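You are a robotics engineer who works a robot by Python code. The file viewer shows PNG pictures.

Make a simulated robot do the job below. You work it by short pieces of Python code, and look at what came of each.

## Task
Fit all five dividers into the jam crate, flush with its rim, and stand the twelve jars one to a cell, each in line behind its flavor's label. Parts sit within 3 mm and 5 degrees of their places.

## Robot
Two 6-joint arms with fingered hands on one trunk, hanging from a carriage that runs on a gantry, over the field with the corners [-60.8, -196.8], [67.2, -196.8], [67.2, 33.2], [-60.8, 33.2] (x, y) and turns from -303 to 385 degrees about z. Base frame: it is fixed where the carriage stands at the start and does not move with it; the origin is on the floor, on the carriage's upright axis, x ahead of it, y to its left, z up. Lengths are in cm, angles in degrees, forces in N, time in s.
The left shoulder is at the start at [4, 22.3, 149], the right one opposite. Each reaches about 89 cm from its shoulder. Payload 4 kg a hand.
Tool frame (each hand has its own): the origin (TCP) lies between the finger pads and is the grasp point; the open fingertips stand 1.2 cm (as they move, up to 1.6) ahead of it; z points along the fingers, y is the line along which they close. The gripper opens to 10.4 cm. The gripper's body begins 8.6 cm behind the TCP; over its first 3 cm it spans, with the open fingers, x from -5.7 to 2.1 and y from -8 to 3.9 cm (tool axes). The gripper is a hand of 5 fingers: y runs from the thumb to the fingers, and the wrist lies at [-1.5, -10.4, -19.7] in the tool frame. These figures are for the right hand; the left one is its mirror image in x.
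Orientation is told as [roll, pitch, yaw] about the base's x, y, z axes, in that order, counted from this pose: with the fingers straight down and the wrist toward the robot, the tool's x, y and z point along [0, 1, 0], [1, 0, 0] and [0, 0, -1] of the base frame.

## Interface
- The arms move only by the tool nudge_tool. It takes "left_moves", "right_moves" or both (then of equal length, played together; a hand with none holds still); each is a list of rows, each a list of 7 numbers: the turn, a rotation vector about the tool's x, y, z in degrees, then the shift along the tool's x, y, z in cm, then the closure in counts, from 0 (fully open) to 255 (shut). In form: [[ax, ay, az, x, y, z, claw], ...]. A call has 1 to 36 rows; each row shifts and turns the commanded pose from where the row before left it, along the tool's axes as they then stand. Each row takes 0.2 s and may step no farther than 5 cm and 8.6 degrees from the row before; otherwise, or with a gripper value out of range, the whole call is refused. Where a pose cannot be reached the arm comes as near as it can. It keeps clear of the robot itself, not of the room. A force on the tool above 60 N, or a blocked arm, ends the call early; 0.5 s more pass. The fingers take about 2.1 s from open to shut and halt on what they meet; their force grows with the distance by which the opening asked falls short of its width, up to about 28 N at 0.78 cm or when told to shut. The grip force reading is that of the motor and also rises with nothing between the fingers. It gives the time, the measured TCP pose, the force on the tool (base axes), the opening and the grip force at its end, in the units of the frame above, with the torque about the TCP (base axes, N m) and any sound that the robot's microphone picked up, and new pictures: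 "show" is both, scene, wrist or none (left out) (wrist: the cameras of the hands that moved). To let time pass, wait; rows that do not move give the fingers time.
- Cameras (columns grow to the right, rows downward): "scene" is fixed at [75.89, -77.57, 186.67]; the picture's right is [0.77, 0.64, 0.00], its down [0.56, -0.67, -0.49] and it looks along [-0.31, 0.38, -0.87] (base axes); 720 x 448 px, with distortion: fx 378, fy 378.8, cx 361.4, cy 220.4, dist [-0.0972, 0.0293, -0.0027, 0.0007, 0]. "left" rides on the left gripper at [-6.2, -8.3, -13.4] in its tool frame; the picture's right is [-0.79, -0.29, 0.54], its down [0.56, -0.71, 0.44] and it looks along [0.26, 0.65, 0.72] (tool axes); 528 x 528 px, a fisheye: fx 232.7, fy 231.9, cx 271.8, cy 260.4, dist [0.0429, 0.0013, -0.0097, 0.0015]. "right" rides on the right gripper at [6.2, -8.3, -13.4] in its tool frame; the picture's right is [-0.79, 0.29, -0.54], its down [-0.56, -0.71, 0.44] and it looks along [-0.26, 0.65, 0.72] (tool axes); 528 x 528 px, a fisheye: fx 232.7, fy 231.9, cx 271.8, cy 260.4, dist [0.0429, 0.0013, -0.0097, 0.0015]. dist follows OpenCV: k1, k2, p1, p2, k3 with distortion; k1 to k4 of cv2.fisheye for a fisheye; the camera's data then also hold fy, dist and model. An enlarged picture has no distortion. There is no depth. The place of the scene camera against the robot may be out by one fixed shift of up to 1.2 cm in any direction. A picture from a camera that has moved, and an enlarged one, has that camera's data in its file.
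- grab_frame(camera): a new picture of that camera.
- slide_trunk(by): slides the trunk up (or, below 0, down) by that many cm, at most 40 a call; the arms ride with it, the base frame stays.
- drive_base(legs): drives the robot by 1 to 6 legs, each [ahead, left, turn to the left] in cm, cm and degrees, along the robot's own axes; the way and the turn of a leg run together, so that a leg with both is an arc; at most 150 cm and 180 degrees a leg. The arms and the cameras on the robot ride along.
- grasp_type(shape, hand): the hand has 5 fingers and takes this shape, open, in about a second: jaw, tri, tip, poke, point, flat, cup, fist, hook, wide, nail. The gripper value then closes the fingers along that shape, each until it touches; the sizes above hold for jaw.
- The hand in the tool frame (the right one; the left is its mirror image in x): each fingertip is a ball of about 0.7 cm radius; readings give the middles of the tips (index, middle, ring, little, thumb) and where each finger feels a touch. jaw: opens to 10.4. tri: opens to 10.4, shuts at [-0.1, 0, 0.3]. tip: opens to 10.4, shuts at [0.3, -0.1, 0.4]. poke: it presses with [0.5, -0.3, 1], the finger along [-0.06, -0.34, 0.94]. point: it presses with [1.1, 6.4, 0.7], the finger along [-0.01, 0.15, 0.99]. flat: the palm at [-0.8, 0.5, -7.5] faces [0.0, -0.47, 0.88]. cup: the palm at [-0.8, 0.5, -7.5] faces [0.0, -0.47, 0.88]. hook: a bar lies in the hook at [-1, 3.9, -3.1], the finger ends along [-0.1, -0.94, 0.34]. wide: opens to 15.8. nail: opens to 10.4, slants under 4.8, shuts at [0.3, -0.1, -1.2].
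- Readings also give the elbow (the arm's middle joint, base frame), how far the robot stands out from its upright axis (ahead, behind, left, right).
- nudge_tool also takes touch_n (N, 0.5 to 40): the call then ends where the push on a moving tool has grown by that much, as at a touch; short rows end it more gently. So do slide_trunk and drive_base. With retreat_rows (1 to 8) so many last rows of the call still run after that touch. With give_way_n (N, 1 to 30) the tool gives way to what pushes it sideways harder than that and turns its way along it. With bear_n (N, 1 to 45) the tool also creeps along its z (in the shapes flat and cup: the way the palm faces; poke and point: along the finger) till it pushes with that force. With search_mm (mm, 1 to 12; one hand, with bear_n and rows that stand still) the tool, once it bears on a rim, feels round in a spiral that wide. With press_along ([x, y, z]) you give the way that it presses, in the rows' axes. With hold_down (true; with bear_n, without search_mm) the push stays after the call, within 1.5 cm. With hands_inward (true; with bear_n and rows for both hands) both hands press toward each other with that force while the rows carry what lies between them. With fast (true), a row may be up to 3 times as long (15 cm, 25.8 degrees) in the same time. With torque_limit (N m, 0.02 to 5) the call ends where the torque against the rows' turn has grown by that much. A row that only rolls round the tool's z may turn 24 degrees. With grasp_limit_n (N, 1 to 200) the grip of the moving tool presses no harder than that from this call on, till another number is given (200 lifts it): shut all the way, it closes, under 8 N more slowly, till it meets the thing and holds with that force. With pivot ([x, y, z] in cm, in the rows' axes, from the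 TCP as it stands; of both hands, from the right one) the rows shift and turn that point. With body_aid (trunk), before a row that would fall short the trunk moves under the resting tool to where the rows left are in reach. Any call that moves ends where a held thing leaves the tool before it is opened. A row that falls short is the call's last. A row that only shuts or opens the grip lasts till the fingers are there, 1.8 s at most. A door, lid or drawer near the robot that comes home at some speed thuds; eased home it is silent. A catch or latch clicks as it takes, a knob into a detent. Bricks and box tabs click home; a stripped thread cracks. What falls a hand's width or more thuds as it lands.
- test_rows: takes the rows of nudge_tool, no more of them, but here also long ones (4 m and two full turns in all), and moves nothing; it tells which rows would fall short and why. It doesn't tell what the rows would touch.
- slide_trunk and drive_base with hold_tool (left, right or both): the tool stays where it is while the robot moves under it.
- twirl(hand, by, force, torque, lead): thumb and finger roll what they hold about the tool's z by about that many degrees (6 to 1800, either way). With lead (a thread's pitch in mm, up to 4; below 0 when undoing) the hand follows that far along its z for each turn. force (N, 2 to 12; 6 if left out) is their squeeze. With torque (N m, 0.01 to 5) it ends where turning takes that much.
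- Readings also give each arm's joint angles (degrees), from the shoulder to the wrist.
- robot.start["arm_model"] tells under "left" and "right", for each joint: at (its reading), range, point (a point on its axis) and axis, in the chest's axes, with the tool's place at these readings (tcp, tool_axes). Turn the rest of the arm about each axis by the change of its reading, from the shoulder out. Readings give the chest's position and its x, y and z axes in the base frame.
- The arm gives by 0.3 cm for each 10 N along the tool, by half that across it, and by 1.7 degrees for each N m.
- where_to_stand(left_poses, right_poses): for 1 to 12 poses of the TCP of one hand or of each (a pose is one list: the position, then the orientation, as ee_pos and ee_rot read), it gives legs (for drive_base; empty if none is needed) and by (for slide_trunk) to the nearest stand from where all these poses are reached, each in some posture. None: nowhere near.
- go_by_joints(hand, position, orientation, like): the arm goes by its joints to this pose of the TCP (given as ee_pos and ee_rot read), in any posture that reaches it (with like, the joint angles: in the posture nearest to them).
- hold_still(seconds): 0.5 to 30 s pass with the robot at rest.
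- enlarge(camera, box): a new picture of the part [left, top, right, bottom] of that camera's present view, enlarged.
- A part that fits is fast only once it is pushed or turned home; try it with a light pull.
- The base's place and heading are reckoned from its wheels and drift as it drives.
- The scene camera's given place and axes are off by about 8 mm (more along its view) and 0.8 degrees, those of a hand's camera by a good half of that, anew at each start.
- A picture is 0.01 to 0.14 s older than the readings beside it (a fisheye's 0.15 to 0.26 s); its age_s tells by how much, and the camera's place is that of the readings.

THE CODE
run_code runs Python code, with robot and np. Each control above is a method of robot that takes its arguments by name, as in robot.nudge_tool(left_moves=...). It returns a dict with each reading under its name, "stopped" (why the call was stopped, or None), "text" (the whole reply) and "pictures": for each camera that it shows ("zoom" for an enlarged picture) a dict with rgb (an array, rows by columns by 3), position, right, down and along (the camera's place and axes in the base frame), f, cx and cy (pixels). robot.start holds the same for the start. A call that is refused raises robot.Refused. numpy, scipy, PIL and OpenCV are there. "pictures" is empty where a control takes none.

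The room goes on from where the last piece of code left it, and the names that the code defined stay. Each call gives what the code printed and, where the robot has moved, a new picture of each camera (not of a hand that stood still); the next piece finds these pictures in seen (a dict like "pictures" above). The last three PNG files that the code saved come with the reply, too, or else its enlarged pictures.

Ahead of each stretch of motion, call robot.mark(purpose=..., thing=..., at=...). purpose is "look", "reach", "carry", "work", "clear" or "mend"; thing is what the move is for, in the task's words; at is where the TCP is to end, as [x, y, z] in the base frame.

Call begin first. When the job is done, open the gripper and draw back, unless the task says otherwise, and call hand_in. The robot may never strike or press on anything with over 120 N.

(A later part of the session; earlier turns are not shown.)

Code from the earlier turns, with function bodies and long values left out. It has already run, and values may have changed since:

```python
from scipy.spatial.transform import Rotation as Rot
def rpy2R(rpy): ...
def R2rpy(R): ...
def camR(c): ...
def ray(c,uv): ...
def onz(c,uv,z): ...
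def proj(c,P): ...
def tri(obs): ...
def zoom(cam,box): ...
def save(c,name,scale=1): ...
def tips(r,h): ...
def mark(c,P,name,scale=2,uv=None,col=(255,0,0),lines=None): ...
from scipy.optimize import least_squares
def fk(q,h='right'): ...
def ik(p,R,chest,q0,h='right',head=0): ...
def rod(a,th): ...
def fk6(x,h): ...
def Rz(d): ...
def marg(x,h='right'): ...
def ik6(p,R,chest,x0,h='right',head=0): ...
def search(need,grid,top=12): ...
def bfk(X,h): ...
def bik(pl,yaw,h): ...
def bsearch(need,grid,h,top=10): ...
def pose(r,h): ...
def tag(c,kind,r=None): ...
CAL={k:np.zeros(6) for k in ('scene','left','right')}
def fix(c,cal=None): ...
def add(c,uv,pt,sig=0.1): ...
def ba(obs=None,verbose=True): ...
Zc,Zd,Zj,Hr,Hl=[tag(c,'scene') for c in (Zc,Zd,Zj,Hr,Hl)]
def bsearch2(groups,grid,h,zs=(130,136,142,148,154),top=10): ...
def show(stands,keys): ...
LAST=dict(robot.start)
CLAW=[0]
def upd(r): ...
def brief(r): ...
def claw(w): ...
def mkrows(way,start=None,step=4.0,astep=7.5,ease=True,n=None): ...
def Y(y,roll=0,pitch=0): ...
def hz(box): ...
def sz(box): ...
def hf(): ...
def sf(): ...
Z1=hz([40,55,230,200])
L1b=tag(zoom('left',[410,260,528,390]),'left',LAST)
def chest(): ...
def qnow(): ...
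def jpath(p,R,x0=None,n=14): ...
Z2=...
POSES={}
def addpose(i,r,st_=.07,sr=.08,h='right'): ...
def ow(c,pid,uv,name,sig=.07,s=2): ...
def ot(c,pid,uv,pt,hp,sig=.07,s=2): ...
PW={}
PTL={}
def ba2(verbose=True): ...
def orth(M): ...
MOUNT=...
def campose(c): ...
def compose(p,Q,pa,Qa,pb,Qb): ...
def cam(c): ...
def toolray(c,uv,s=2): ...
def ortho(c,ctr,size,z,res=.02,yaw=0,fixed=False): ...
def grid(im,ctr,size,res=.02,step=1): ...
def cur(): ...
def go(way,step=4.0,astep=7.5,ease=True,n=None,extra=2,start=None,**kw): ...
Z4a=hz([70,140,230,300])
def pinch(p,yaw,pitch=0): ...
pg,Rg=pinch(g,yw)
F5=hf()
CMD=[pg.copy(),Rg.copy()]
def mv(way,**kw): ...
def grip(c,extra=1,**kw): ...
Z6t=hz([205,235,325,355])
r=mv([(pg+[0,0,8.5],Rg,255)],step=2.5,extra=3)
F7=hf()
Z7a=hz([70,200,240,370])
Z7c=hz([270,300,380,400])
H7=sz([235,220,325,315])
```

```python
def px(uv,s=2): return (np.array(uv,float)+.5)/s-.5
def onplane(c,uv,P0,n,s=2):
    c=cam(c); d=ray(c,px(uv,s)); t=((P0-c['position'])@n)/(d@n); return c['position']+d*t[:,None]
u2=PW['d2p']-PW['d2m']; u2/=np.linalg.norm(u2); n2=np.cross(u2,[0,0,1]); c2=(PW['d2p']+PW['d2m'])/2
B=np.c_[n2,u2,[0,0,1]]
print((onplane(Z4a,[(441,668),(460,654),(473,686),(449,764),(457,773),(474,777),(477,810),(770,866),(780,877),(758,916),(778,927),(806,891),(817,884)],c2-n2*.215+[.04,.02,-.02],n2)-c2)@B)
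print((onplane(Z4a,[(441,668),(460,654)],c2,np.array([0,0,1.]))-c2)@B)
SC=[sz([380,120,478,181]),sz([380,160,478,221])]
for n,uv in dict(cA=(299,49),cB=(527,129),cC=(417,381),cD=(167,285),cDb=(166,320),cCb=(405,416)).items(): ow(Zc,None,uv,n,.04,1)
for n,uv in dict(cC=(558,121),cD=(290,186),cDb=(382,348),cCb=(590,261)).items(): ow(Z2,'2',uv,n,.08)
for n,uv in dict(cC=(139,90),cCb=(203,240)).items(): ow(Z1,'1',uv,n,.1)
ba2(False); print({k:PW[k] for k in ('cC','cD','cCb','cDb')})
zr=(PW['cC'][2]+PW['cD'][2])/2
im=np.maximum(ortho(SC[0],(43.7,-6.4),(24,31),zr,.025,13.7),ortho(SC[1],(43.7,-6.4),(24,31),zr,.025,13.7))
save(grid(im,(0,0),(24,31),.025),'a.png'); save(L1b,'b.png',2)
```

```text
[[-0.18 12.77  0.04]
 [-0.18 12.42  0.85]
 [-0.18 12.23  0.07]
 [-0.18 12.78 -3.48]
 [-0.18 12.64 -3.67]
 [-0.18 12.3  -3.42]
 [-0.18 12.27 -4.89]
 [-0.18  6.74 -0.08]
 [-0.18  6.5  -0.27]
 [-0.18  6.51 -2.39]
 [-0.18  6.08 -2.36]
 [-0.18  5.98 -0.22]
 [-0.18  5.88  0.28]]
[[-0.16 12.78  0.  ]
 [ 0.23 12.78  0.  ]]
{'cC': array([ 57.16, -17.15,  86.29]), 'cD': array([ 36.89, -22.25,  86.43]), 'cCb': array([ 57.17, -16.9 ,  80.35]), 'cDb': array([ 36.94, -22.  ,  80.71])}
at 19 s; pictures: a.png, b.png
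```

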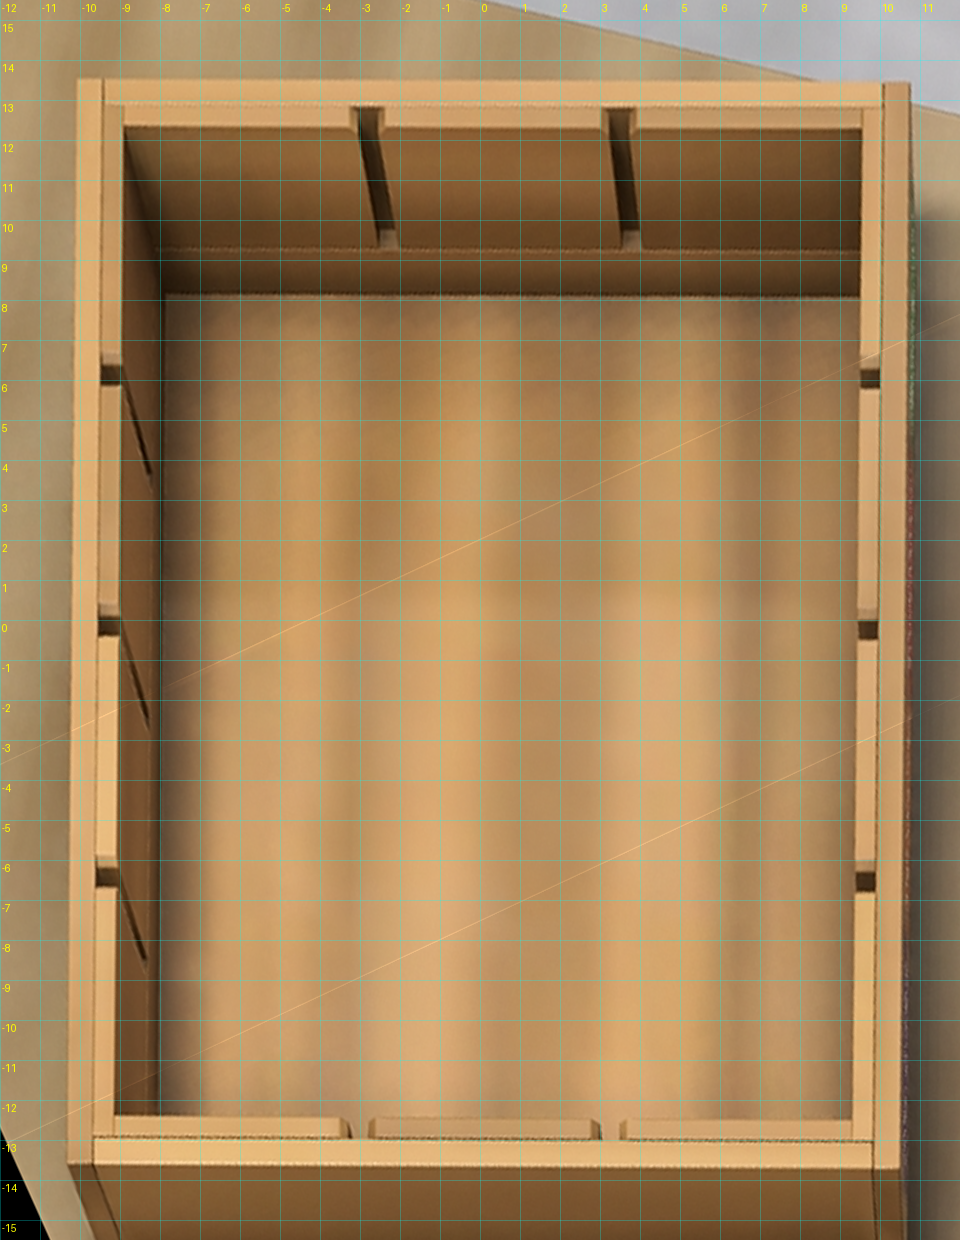

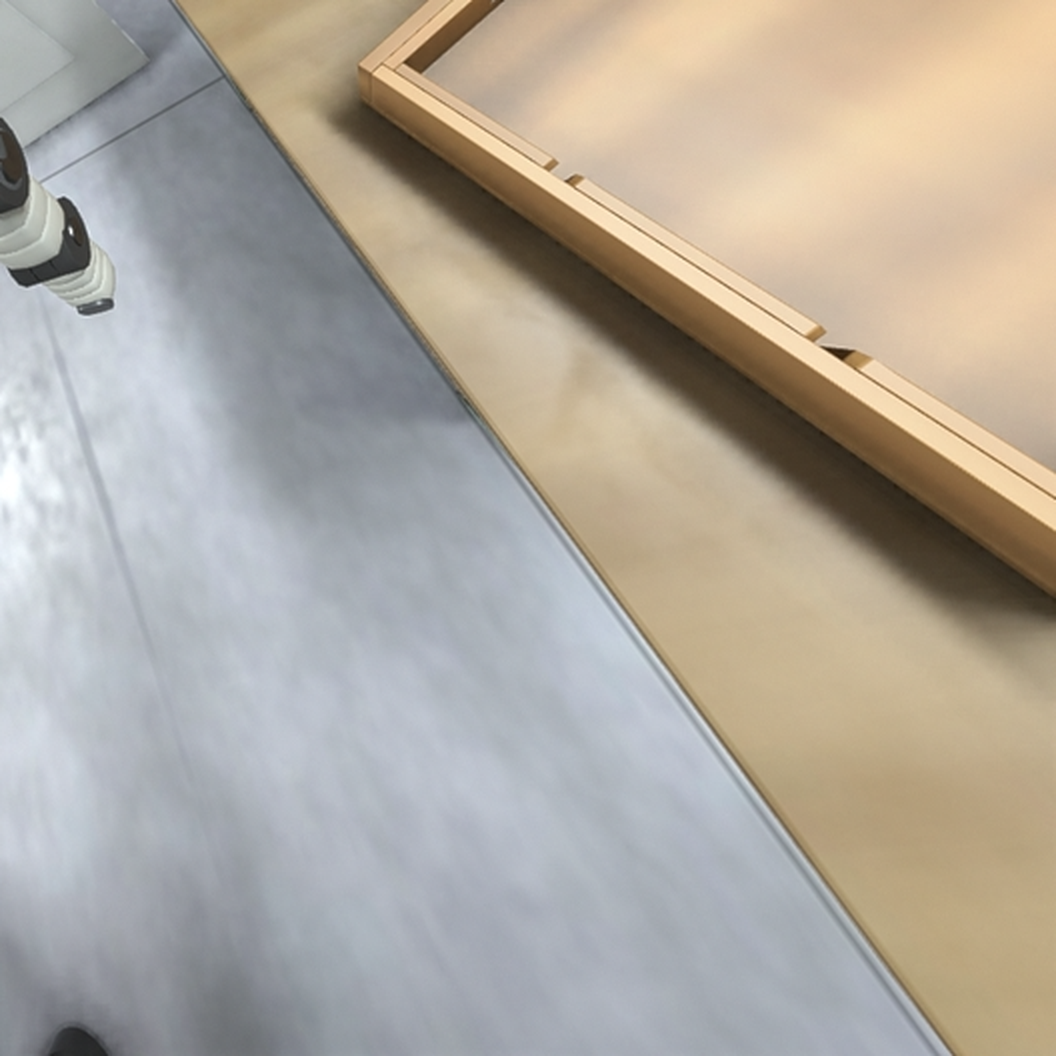

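```python
def T6(x,T0):
    return T0[0]+x[:3],Rot.from_rotvec(np.radians(x[3:])).as_matrix()@T0[1]
def camat(c,T):
    k=c['kind']; o=dict(c); x=CAL[k]; M=T[1]@Rot.from_rotvec(np.radians(x[3:])).as_matrix()@MOUNT[k][1]
    o['position']=T[0]+T[1]@(MOUNT[k][0]+x[:3]); o['right'],o['down'],o['along']=M.T; return o
def solve(obs,objs,verbose=True):
    """obs: (cam, uv(2x), objname, xyz, sigma_deg); objs: name -> (T0, sig6); 'hand' carries the hand camera"""
    ns=list(objs); dirs=[camR(o[0])@ray(o[0],px(o[1]))[0] for o in obs]; sc=[cam(o[0]) if o[0]['kind']=='scene' else None for o in obs]
    def f(x,raw=False):
        T={n:T6(x[6*i:6*i+6],objs[n][0]) for i,n in enumerate(ns)}; T['w']=(np.zeros(3),np.eye(3)); r=[]
        for o,d,c in zip(obs,dirs,sc):
            c=c or camat(o[0],T['hand']); X=T[o[2]][0]+T[o[2]][1]@np.array(o[3],float); v=camR(c)@(X-c['position']); L=np.linalg.norm(v); v/=L
            r.append(np.linalg.norm(v-d)*L if raw else (v-d)/np.radians(o[4]))
        if raw: return np.array(r),T
        return np.r_[np.ravel(r),x/np.concatenate([objs[n][1] for n in ns])]
    s=least_squares(f,np.zeros(6*len(ns)),loss='soft_l1',f_scale=2); r,T=f(s.x,True)
    if verbose:
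        print('res cm',r)
        for n in ns: print(n,T[n][0],R2rpy(T[n][1]) if n=='hand' else Rot.from_matrix(T[n][1]).as_euler('xyz',degrees=True))
    return T
def inv(T): return -T[1].T@T[0],T[1].T
def mul(A,B): return A[0]+A[1]@B[0],A[1]@B[1]
def eul(T): return np.r_[T[0],Rot.from_matrix(T[1]).as_euler('xyz',degrees=True)]
def scr(c,uvs): return [(c,uv,'hand',PTL['scr%d'%j],.03) for j,uv in enumerate(uvs)]
FREE=np.array([5,5,5,20,20,20.]); HS=np.array([.15,.15,.1,.15,.15,.2])
LL,LB,HT,HB,HSL=12.78,12.28,3.45,4.92,2.42
obs=[(Z7a,uv,'div',p,.07) for uv,p in [((211,441),(-.2,LL,0)),((225,408),(.2,LL,0)),((298,613),(-.2,LB,-HB)),((293,573),(-.2,LB,-HT)),((790,586),(-.2,6.3,-HSL))]]
obs+=[(Z7c,(540,291),'div',(-.2,-LB,-HB),.07),(Z7c,(290,632),'w',PW['d1m'],.07)]
obs+=[(Z7a,uv,'w',PW[n],.07) for n,uv in (('d5p',(534,197)),('d4p',(641,346)),('d1p',(474,778)))]
obs+=[(H7,uv,'div',p,.03) for uv,p in [((1027,30),(0,LL,0)),((449,720),(0,-LL,0)),((903,226),(0,6.3,-HSL)),((625,558),(0,-6.3,-HSL)),((510,752),(.2,-LB,-HB))]]
obs+=scr(H7,[(597.5,67.5),(651.5,173.5),(565.5,215),(511,108.5)])
T=solve(obs,{'hand':(campose(F7),HS),'div':((c2+[0,0,8.5],Rz(4)),FREE)})
HD=mul(inv(T['hand']),T['div']); print('cmd',CMD[0],R2rpy(CMD[1]))
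CR=(np.array([43.7,-6.4,86.36])+Rz(13.7)@[.21,-.08,0],Rz(13.3)); print(CR[0])
def hand_for(divT): return mul(divT,inv(HD))
def slot(x,y,z,yaw=0): return mul(CR,(np.array([x,y,z],float),Rz(yaw)))
h=hand_for(slot(-3.15,0,6.3)); print(h[0],R2rpy(h[1]))
```

```text
res cm [0.   0.02 0.01 0.02 0.04 0.05 0.02 0.04 0.02 0.04 0.03 0.08 0.09 0.06 0.08 0.04 0.04 0.05 0.04]
hand [ 33.26 -61.62  93.71] [  1.07  -2.92 -21.1 ]
div [ 33.35 -62.39  94.24] [1.31 3.16 4.64]
cmd [ 33.24 -61.63  93.85] [  1.04  -3.05 -21.04]
[43.92 -6.43 86.36]
[40.68 -6.41 92.11] [  1.26  -6.34 -12.42]
at 19 s; pictures: none, as the robot has not moved
```

```python
def drive(dx,dy,dh=0):
    c0=np.array(LAST['chest position']); A0=np.array(LAST['chest axes']).T
    r=upd(robot.drive_base(legs=[[dx,dy,dh]])); brief(r)
    c1=np.array(r['chest position']); A1=np.array(r['chest axes']).T; dR=orth(A1@A0.T)
    CMD[:]=[c1+dR@(CMD[0]-c0),dR@CMD[1]]; print('cmd',CMD[0],R2rpy(CMD[1])); return r
robot.mark(purpose='carry',thing='long divider',at=[40.7,-6.4,85.8])
r=drive(3,38)
rows=mkrows([(h[0],h[1],255)],start=tuple(CMD),step=3); t=robot.test_rows(right_moves=rows)['text']; print(t)
if t.startswith('every'):
    r=mv([(h[0],h[1],255)],step=3,extra=3)
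    F8=hf(); Z8a=hz([70,220,240,390]); Z8c=hz([260,290,390,420]); H8=sz([375,140,455,215])
    save(Z8a,'a.png',2); save(Z8c,'b.png',2); save(H8,'c.png',2)
```

```text
t 21.9 stop: None | pos [36.29, -23.02, 93.64] rot [0.8, -3.0, -20.9] F [-0.2, -0.7, 0.2] T [-0.04, 0.02, 0.04] w 0.01 gf 9.4 q [-13.9, 16.6, 0.0, 99.6, -3.0, -49.2, 31.8] chest [-5.1, 16.74, 149.02] {'right_touch': [[0.32, -0.05, 0.41], None, None, None, [0.17, -0.32, 0.34]]}
cmd [ 36.41 -23.04  93.86] [  1.04  -3.05 -20.88]
every row is in reach
right fingertips at the last pose, as now bent (base frame): [[41.1, -5.9, 91.5], [39.5, -7.3, 97.7], [38.8, -8.9, 98.4], [38.1, -10.4, 98.8], [39.8, -6.2, 91.5]]
t 24.7 stop: None | pos [40.6, -6.54, 91.69] rot [1.3, -6.2, -12.5] F [0.3, 0.3, -0.5] T [0.04, -0.02, 0.0] w 0.01 gf 8.9 q [-7.6, -9.3, 0.0, 92.3, -20.0, -42.4, 17.5] chest [-5.1, 16.77, 149.02] {'right_touch': [[0.36, 0.06, 0.35], None, None, None, [0.19, -0.33, 0.3]]}
at 25 s; pictures: scene, right, left, a.png, b.png, c.png
```

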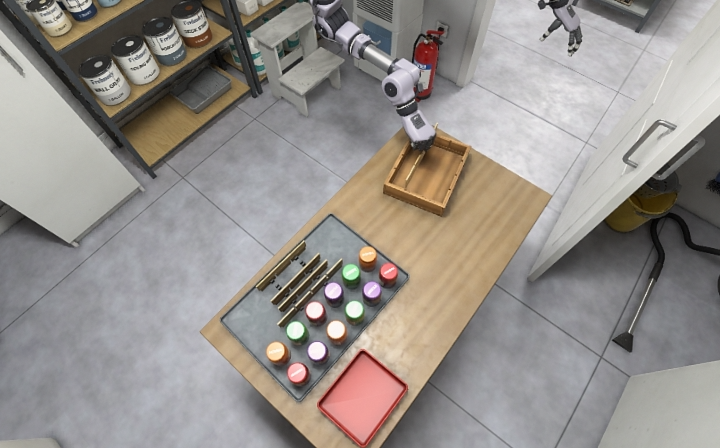

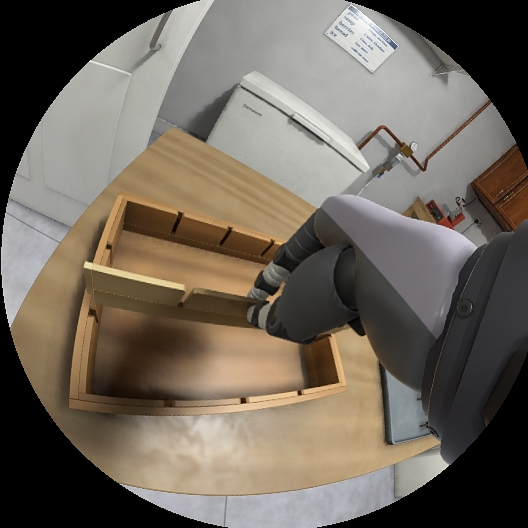

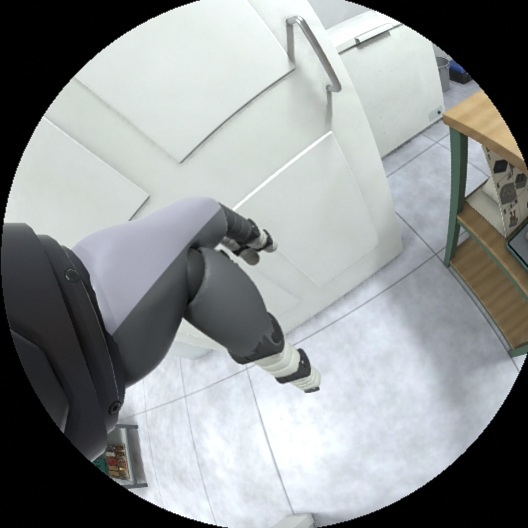

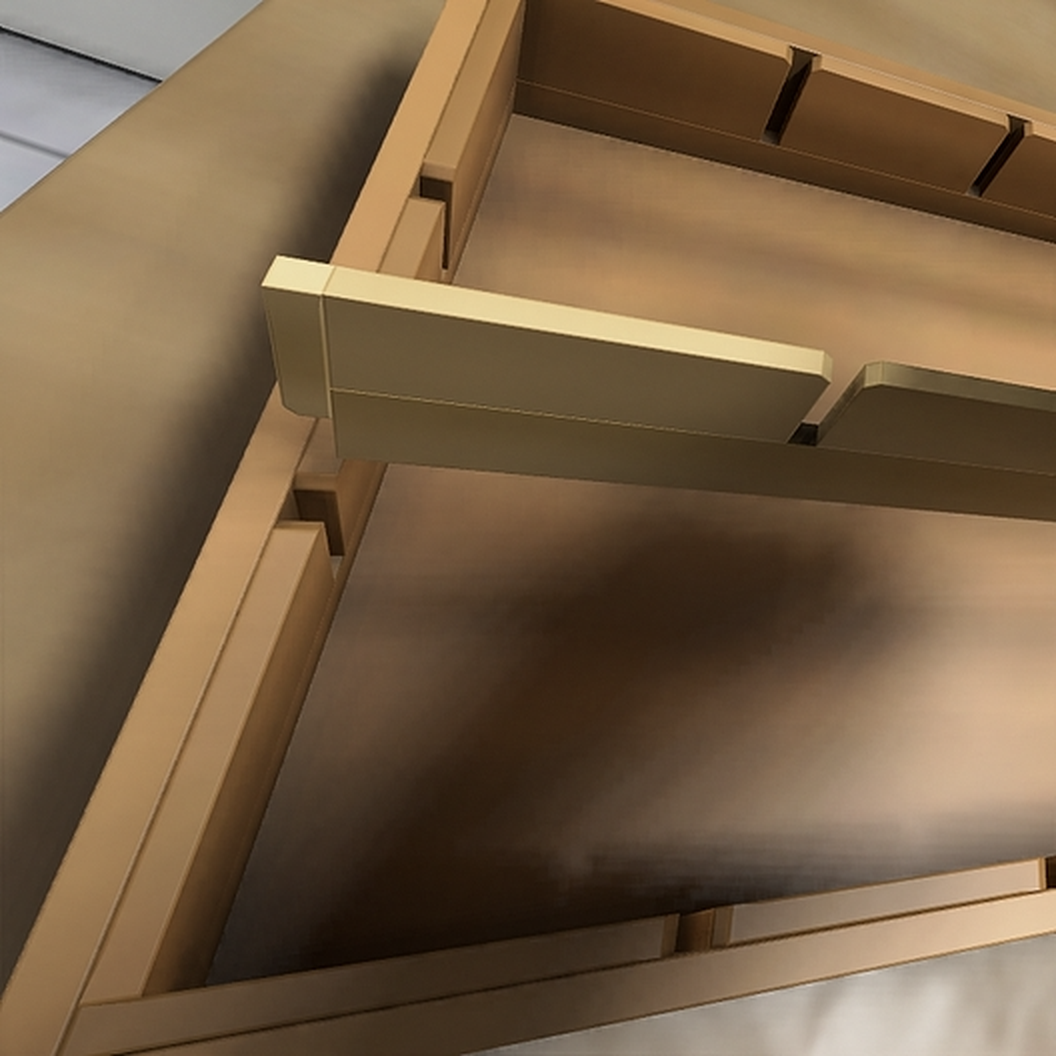

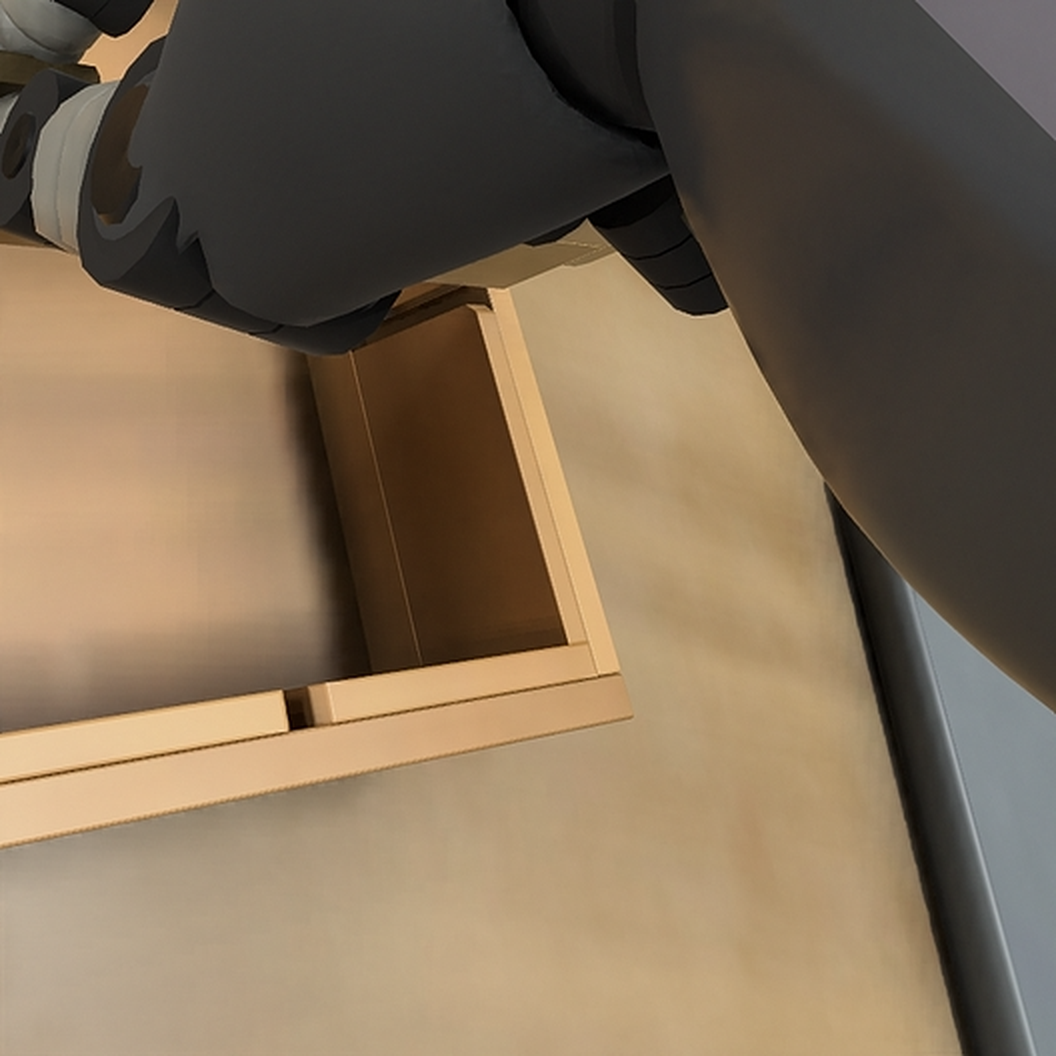

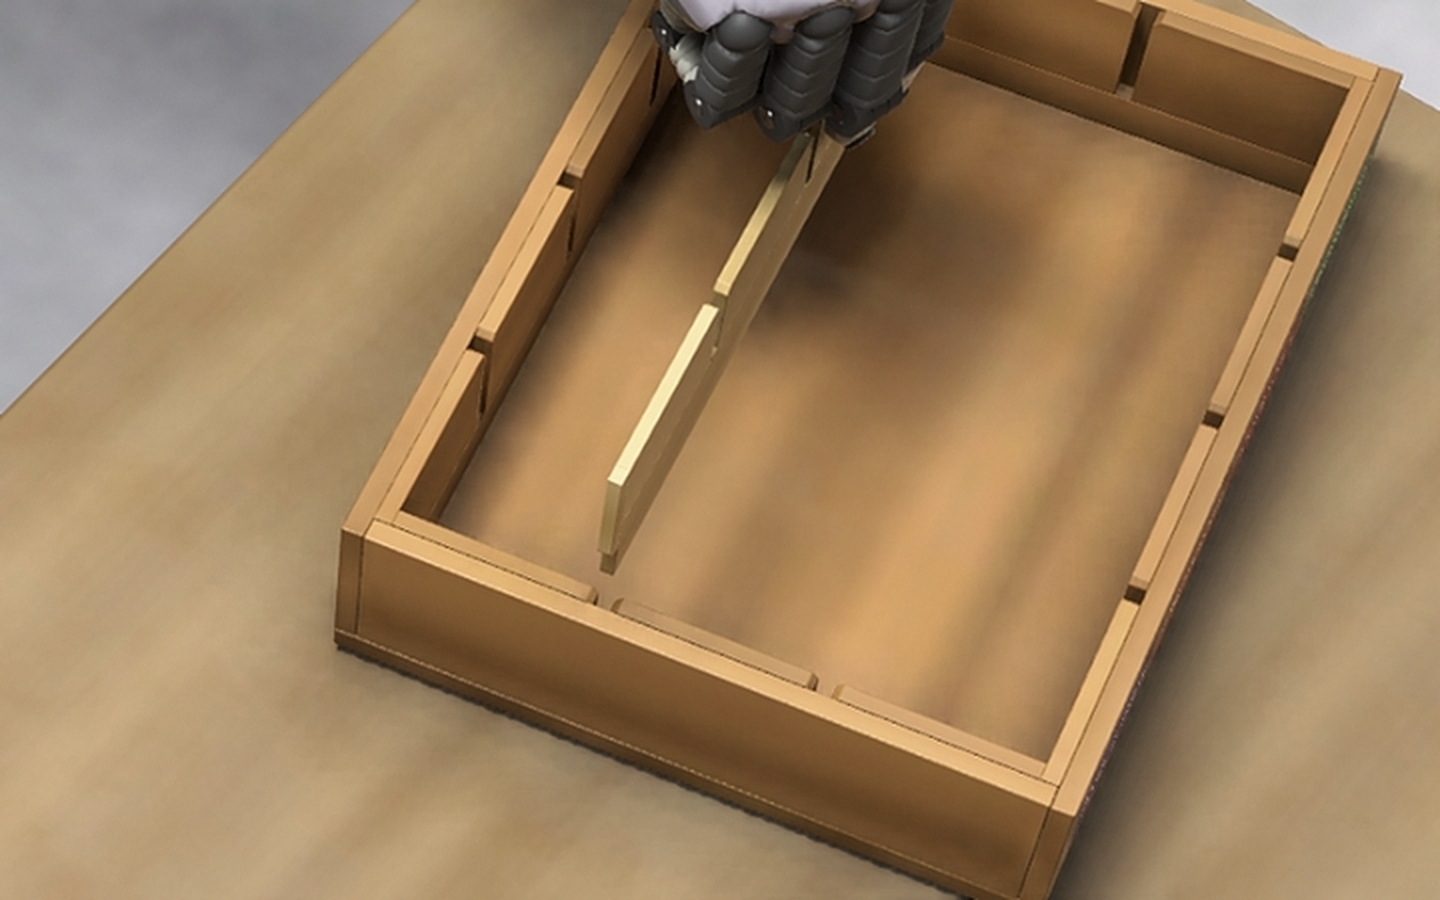

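```python
OX,OY,WX,WY,IX,IY,FZ=10.4,13.55,9.77,12.92,9.25,12.4,4.95
obs=[(Z8a,uv,'crate',p,.08) for uv,p in [((143,996),(-IX,IY,0)),((80,1004),(-WX,WY,0)),((512,113),(IX,IY,-FZ)),((805.5,51),(WX,6.3,0)),((1020,118),(WX,0,0)),((696,951),(-WX,6.3,0)),((287,500.5),(-3.15,WY,0)),((328.5,502.5),(-3.15,IY,0)),((415.5,181.5),(3.15,WY,0)),((447.5,186),(3.15,IY,0))]]
obs+=[(Z8c,uv,'crate',p,.08) for uv,p in [((633,717),(-OX,-OY,0)),((568,645),(-IX,-IY,0)),((597,677),(-WX,-WY,0))]]
obs+=[(H8,uv,'crate',p,.025) for uv,p in [((342,528),(-OX,-OY,0)),((1075,817),(OX,-OY,0)),((1403,74),(OX,OY,0)),((399,511),(-IX,-IY,0)),((1046,763),(IX,-IY,0)),((1349,91),(IX,IY,0))]]
obs+=[(Z8a,uv,'div',p,.07) for uv,p in [((262,287),(-.2,LL,0)),((276,255),(.2,LL,0)),((338,457),(-.2,LB,-HB)),((333,418),(-.2,LB,-HT)),((802,443),(-.2,6.3,-HSL))]]+[(Z8c,(505,289),'div',(-.2,-LB,-HB),.07)]
obs+=[(H8,uv,'div',p,.025) for uv,p in [((615,482),(0,-LL,0)),((607,572),(0,-LB,-HB))]]
HS2=np.array([.6,.6,.15,.2,.2,.5])
T=solve(obs,{'hand':(campose(F8),HS2),'div':(slot(-3.15,0,6.3),FREE),'crate':(CR,np.array([1,1,.5,.1,.1,2]))})
print('div in crate',eul(mul(inv(T['crate']),T['div'])),'cmd',CMD[0],R2rpy(CMD[1]),'campose',campose(F8)[0])
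print('HD change',eul(mul(inv(HD),mul(inv(T['hand']),T['div']))))
```

```text
res cm [0.04 0.51 0.05 0.03 0.04 0.06 0.03 0.01 0.02 0.04 0.03 0.01 0.02 0.01 0.05 0.08 0.02 0.1  0.02 0.01 0.03 0.03 0.01 0.01 0.02 0.07 0.11]
hand [40.75 -6.41 91.86] [  1.57  -6.16 -12.37]
div [40.94 -7.17 92.39] [ 1.31 -0.18 12.06]
crate [43.89 -6.39 86.26] [ 0.03 -0.05 13.23]
div in crate [-3.04 -0.08  6.13  1.28 -0.13 -1.17] cmd [40.68 -6.41 92.11] [  1.26  -6.34 -12.42] campose [40.63 -6.38 91.76]
HD change [ 0.01 -0.02 -0.01  0.96 -0.21 -1.32]
at 25 s; pictures: none, as the robot has not moved
```

```python
CR=(T['crate'][0],Rz(eul(T['crate'])[5])); HD=mul(inv(T['hand']),T['div']); OFF=mul(tuple(CMD),inv(T['hand']))
def cmd_for(divT): return mul(OFF,hand_for(divT))
a=cmd_for(slot(-3.15,0,5.5)); b=cmd_for(slot(-3.15,0,3.85))
r=mv([(*a,255),(*b,255)],step=.6,touch_n=2.5,extra=2)
F9=hf(); Z9a=hz([60,225,200,365]); Z9c=hz([280,300,390,410]); H9=sz([375,150,455,215])
def seg(T,S): return [(T[0]+T[1]@np.array(a,float),T[0]+T[1]@np.array(b,float)) for a,b in S]
save(Z9a,'a.png',2); save(Z9c,'b.png',2); save(H9,'c.png',2)
```

```text
t 26.8 stop: stopped in row 7 (right hand): the force on the tool changed by as much as was asked; the commanded pose now lies on the row's line, as far along as the tool got | pos [40.42, -6.34, 89.44] rot [-0.1, -6.7, -11.0] F [-0.1, 2.7, 0.7] T [0.01, -0.05, 0.03] w 0.01 gf 9.1 q [-7.4, -9.0, 0.0, 87.2, -22.3, -37.6, 18.8] chest [-5.1, 16.78, 149.03] {'right_touch': [[0.39, 0.13, 0.45], None, None, None, [0.23, -0.26, 0.31]]}
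at 27 s; pictures: scene, right, a.png, b.png, c.png
```

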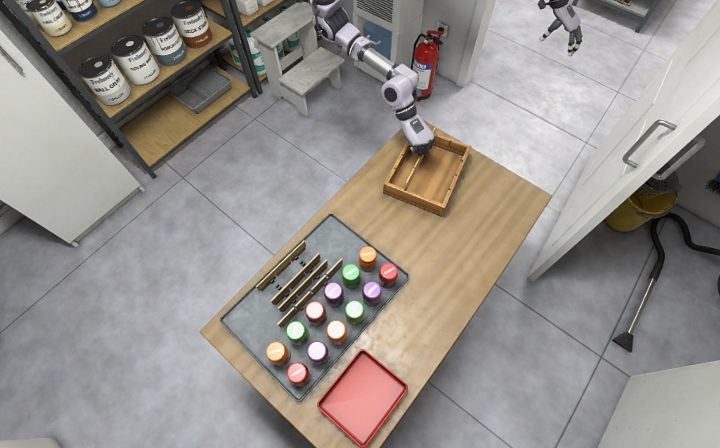

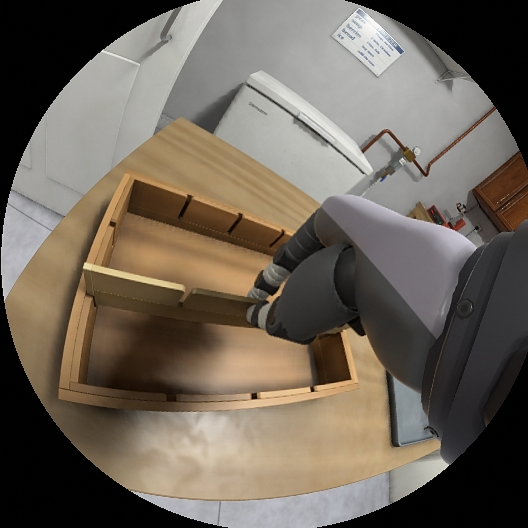

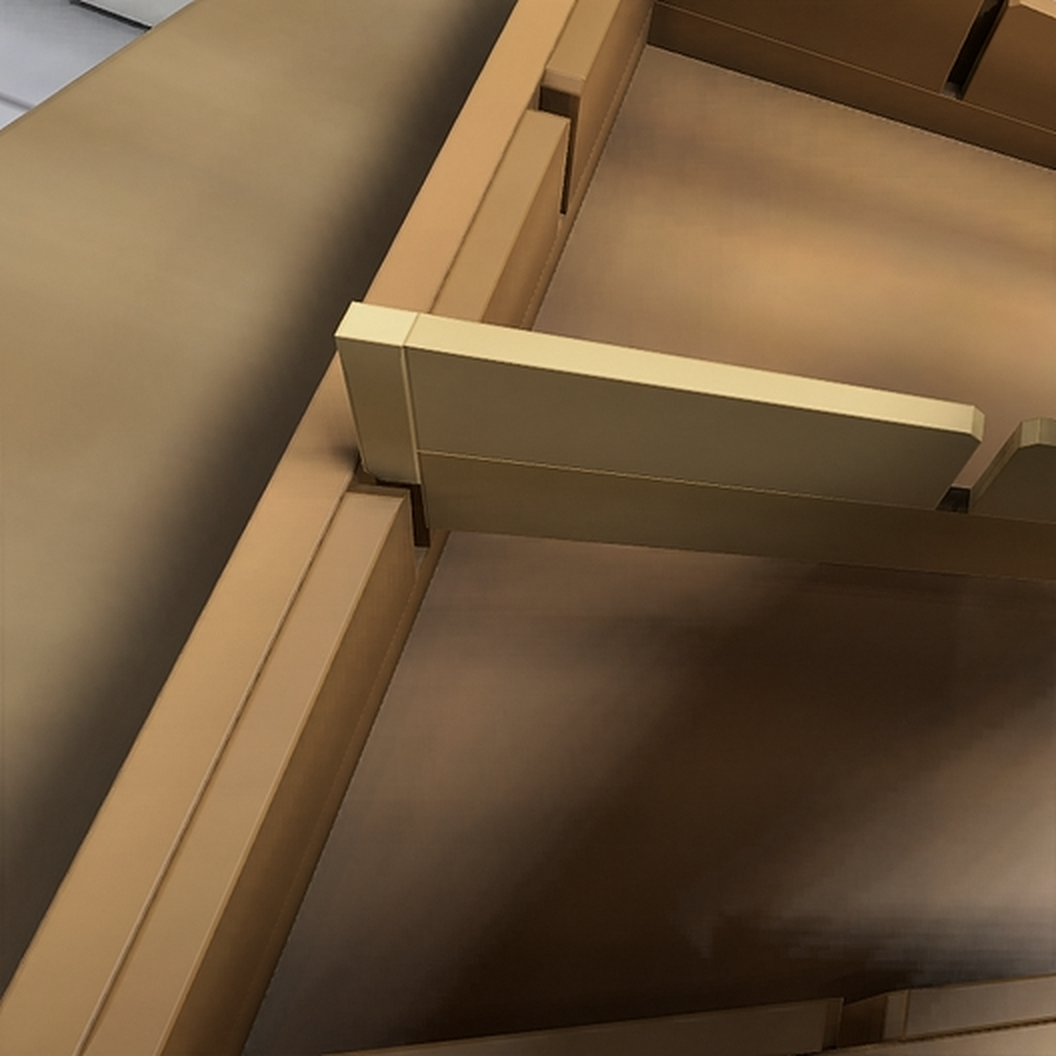

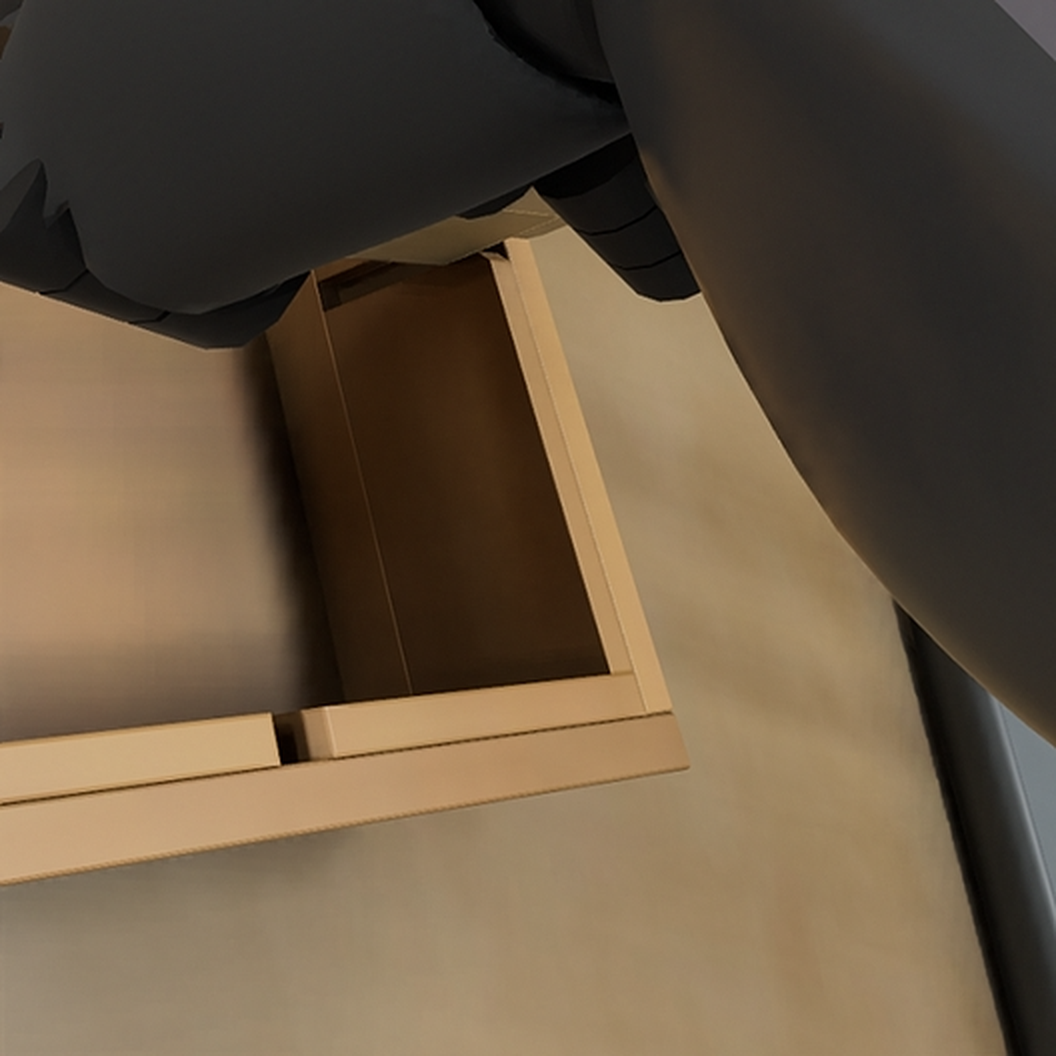

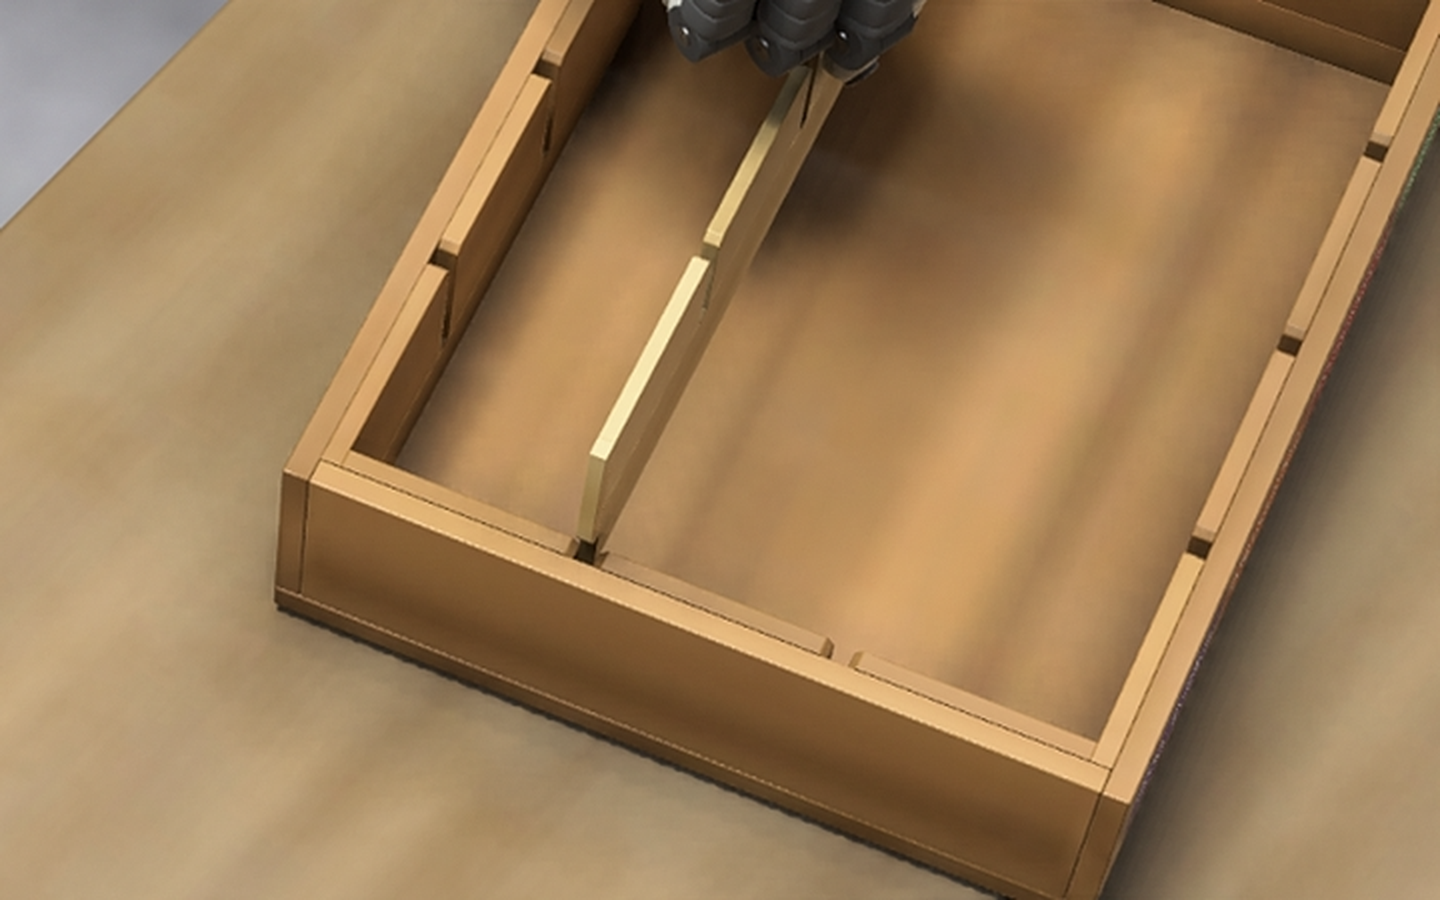

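```python
obs=[(Z9a,uv,'crate',p,.06) for uv,p in [((347,491),(-3.59,WY,0)),((405,498),(-3.59,IY,0)),((539.5,89),(3.15,WY,0)),((578,99),(3.15,IY,0)),((646,44),(IX,IY,-FZ))]]
obs+=[(Z9c,uv,'crate',p,.07) for uv,p in [((690,768),(-OX,-OY,0)),((611,674),(-IX,-IY,0)),((644,713),(-WX,-WY,0))]]
obs+=[(H9,uv,'crate',p,.025) for uv,p in [((284,470),(-OX,-OY,0)),((1131,804),(OX,-OY,0)),((348,450),(-IX,-IY,0)),((1095,743),(IX,-IY,0))]]
obs+=[(Z9a,uv,'div',p,.06) for uv,p in [((334,336),(-.2,LL,0)),((353,301),(.2,LL,0)),((426,529),(-.2,LB,-HB)),((419,484),(-.2,LB,-HT)),((953,511),(-.2,6.3,-HSL))]]+[(Z9c,(446,265),'div',(-.2,-LB,-HB),.07)]
obs+=[(H9,uv,'div',p,.025) for uv,p in [((597,457),(0,-LL,0)),((587,542),(0,-LL+.15,-HT))]]
T=solve(obs,{'hand':(campose(F9),HS2),'div':(slot(-3.15,0,3.85),FREE),'crate':(CR,np.array([.3,.3,.05,.05,.05,1]))})
dc=mul(inv(T['crate']),T['div']); print('div in crate',eul(dc),'tabs',dc[0]+dc[1]@[0,12.6,-HT],dc[0]+dc[1]@[0,-12.6,-HT],'cmd',b[0],R2rpy(b[1]),'campose',campose(F9)[0])
```

```text
res cm [0.   0.01 0.03 0.02 0.04 0.03 0.01 0.04 0.04 0.05 0.04 0.08 0.01 0.01 0.02 0.   0.01 0.03 0.06 0.13]
hand [40.46 -6.41 89.54] [ -0.08  -6.62 -10.85]
div [40.66 -7.11 90.18] [-0.95  0.17 13.56]
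crate [43.85 -6.42 86.27] [ 0.    0.   13.38]
div in crate [-3.26  0.06  3.91 -0.95  0.17  0.17] tabs [-3.31 12.6   0.25] [ -3.23 -12.59   0.67] cmd [40.55 -6.38 89.81] [ -0.02  -6.71 -11.12] campose [40.3  -6.33 89.63]
at 27 s; pictures: none, as the robot has not moved
```

```python
CMD[:]=[b[0].copy(),b[1].copy()]
CR=(T['crate'][0],Rz(eul(T['crate'])[5])); HD=mul(inv(T['hand']),T['div']); OFF=mul(tuple(CMD),inv(T['hand']))
robot.mark(purpose='work',thing='long divider',at=[40.6,-6.3,85.8])
def slotr(x,y,z,yaw=0,rx=0): return mul(slot(x,y,z,yaw),(np.zeros(3),rod([1,0,0],np.radians(rx))))
a=cmd_for(slotr(-3.15,0.1,3.7,0,-.3)); b=cmd_for(slotr(-3.15,0.1,-.25,0,-.3))
r=mv([(*a,255),(*b,255)],step=.5,touch_n=7,extra=2); print(r.get('right_mean force'),[l for l in r['text'].split('\n') if 'sound' in l or 'hear' in l])
FA=hf(); ZAa=hz([60,225,200,365]); HA=sz([380,140,470,215])
save(ZAa,'a.png',2); save(HA,'c.png',2)
```

```text
t 28.3 stop: stopped in row 5 (right hand): the force on the tool changed by as much as was asked; the commanded pose now lies on the row's line, as far along as the tool got | pos [40.5, -6.4, 88.45] rot [0.6, -6.5, -11.1] F [0.3, -0.7, 0.8] T [-0.01, 0.0, -0.01] w 0.01 gf 8.8 q [-6.8, -8.5, 0.0, 84.6, -22.0, -35.6, 20.0] chest [-5.09, 16.74, 149.02] {'right_touch': [[0.46, 0.08, 0.39], None, None, None, [0.21, -0.26, 0.29]]}
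None []
at 28 s; pictures: scene, right, a.png, c.png
```

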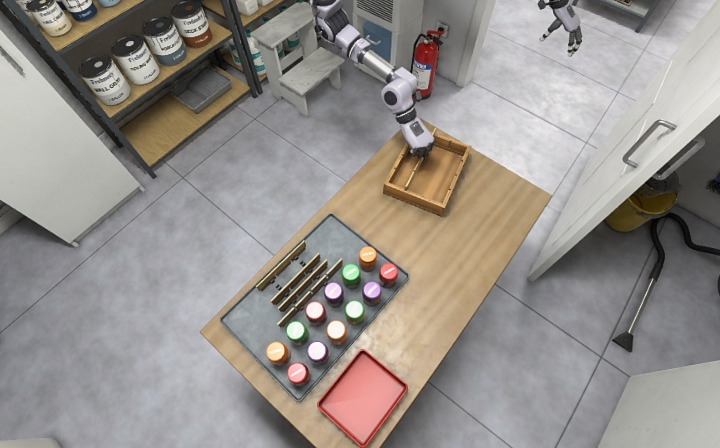

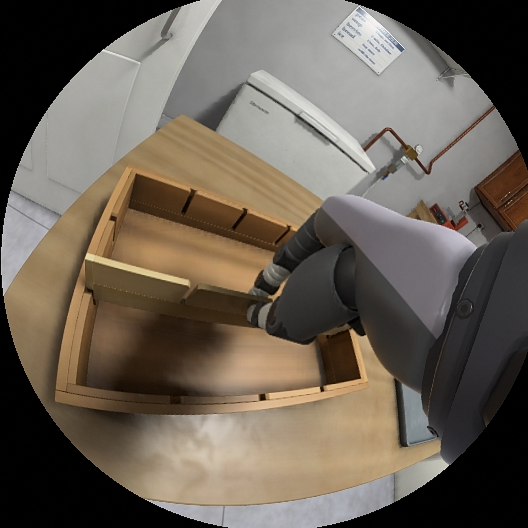

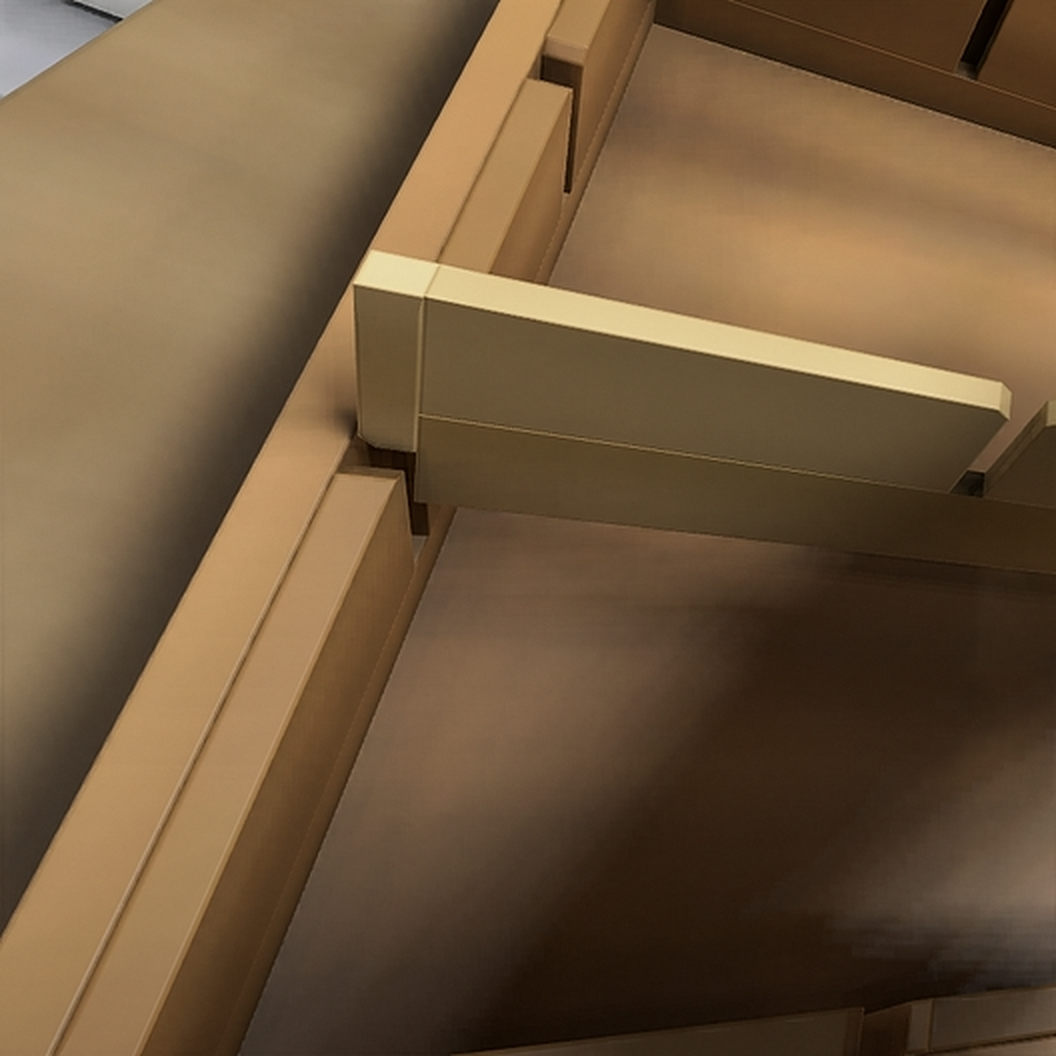

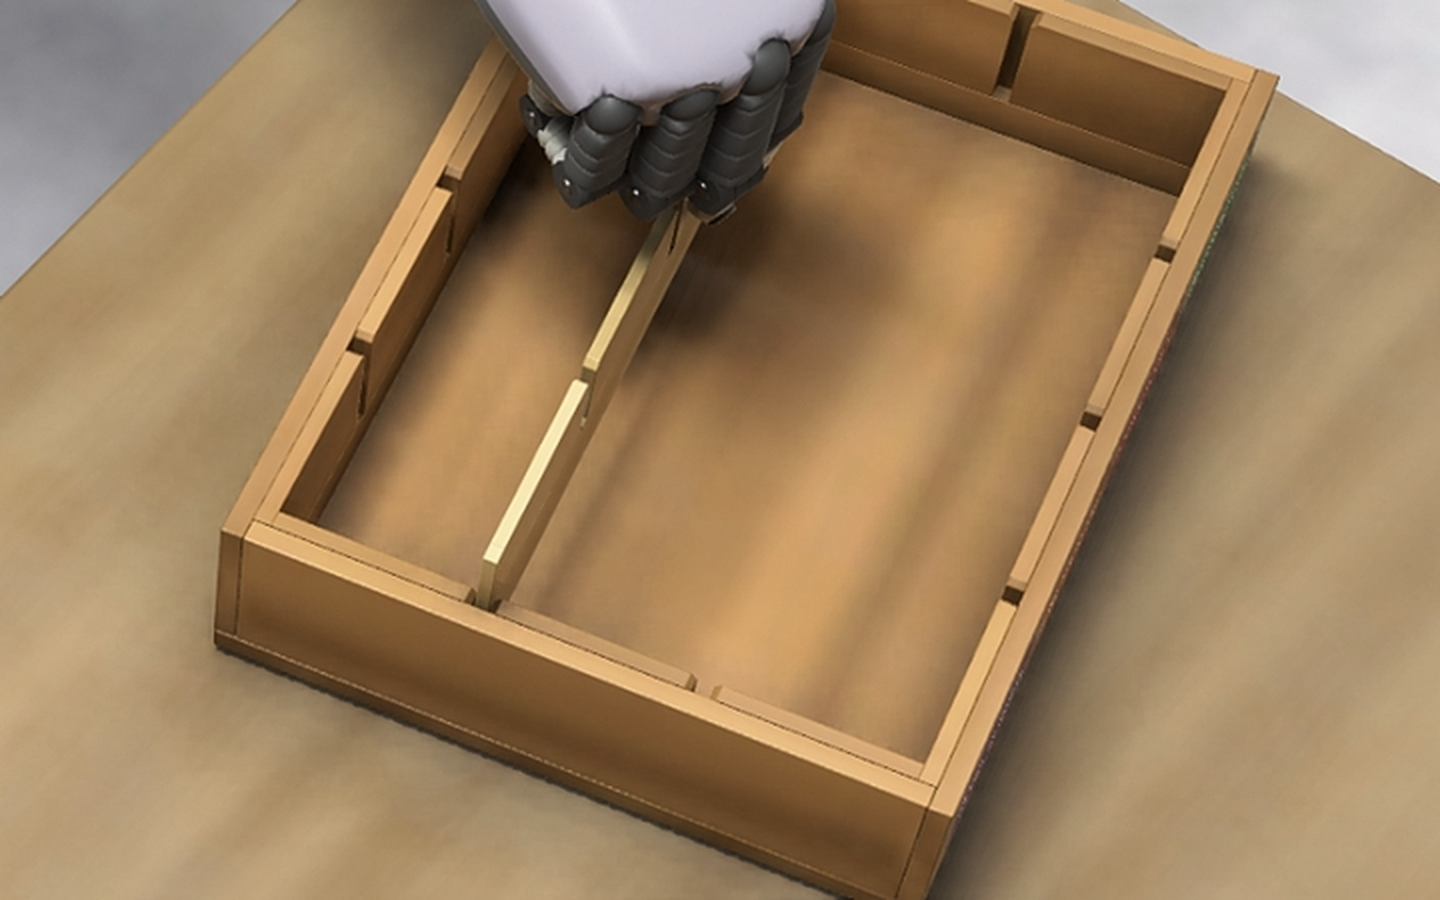

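```python
ZAb=hz([75,268,125,318]); ZAc=hz([280,300,390,410]); HAb=sz([392,178,420,198])
save(ZAb,'a.png',2); save(ZAc,'b.png',2); save(HAb,'c.png',2)
```

```text
at 28 s; pictures: a.png, b.png, c.png
```

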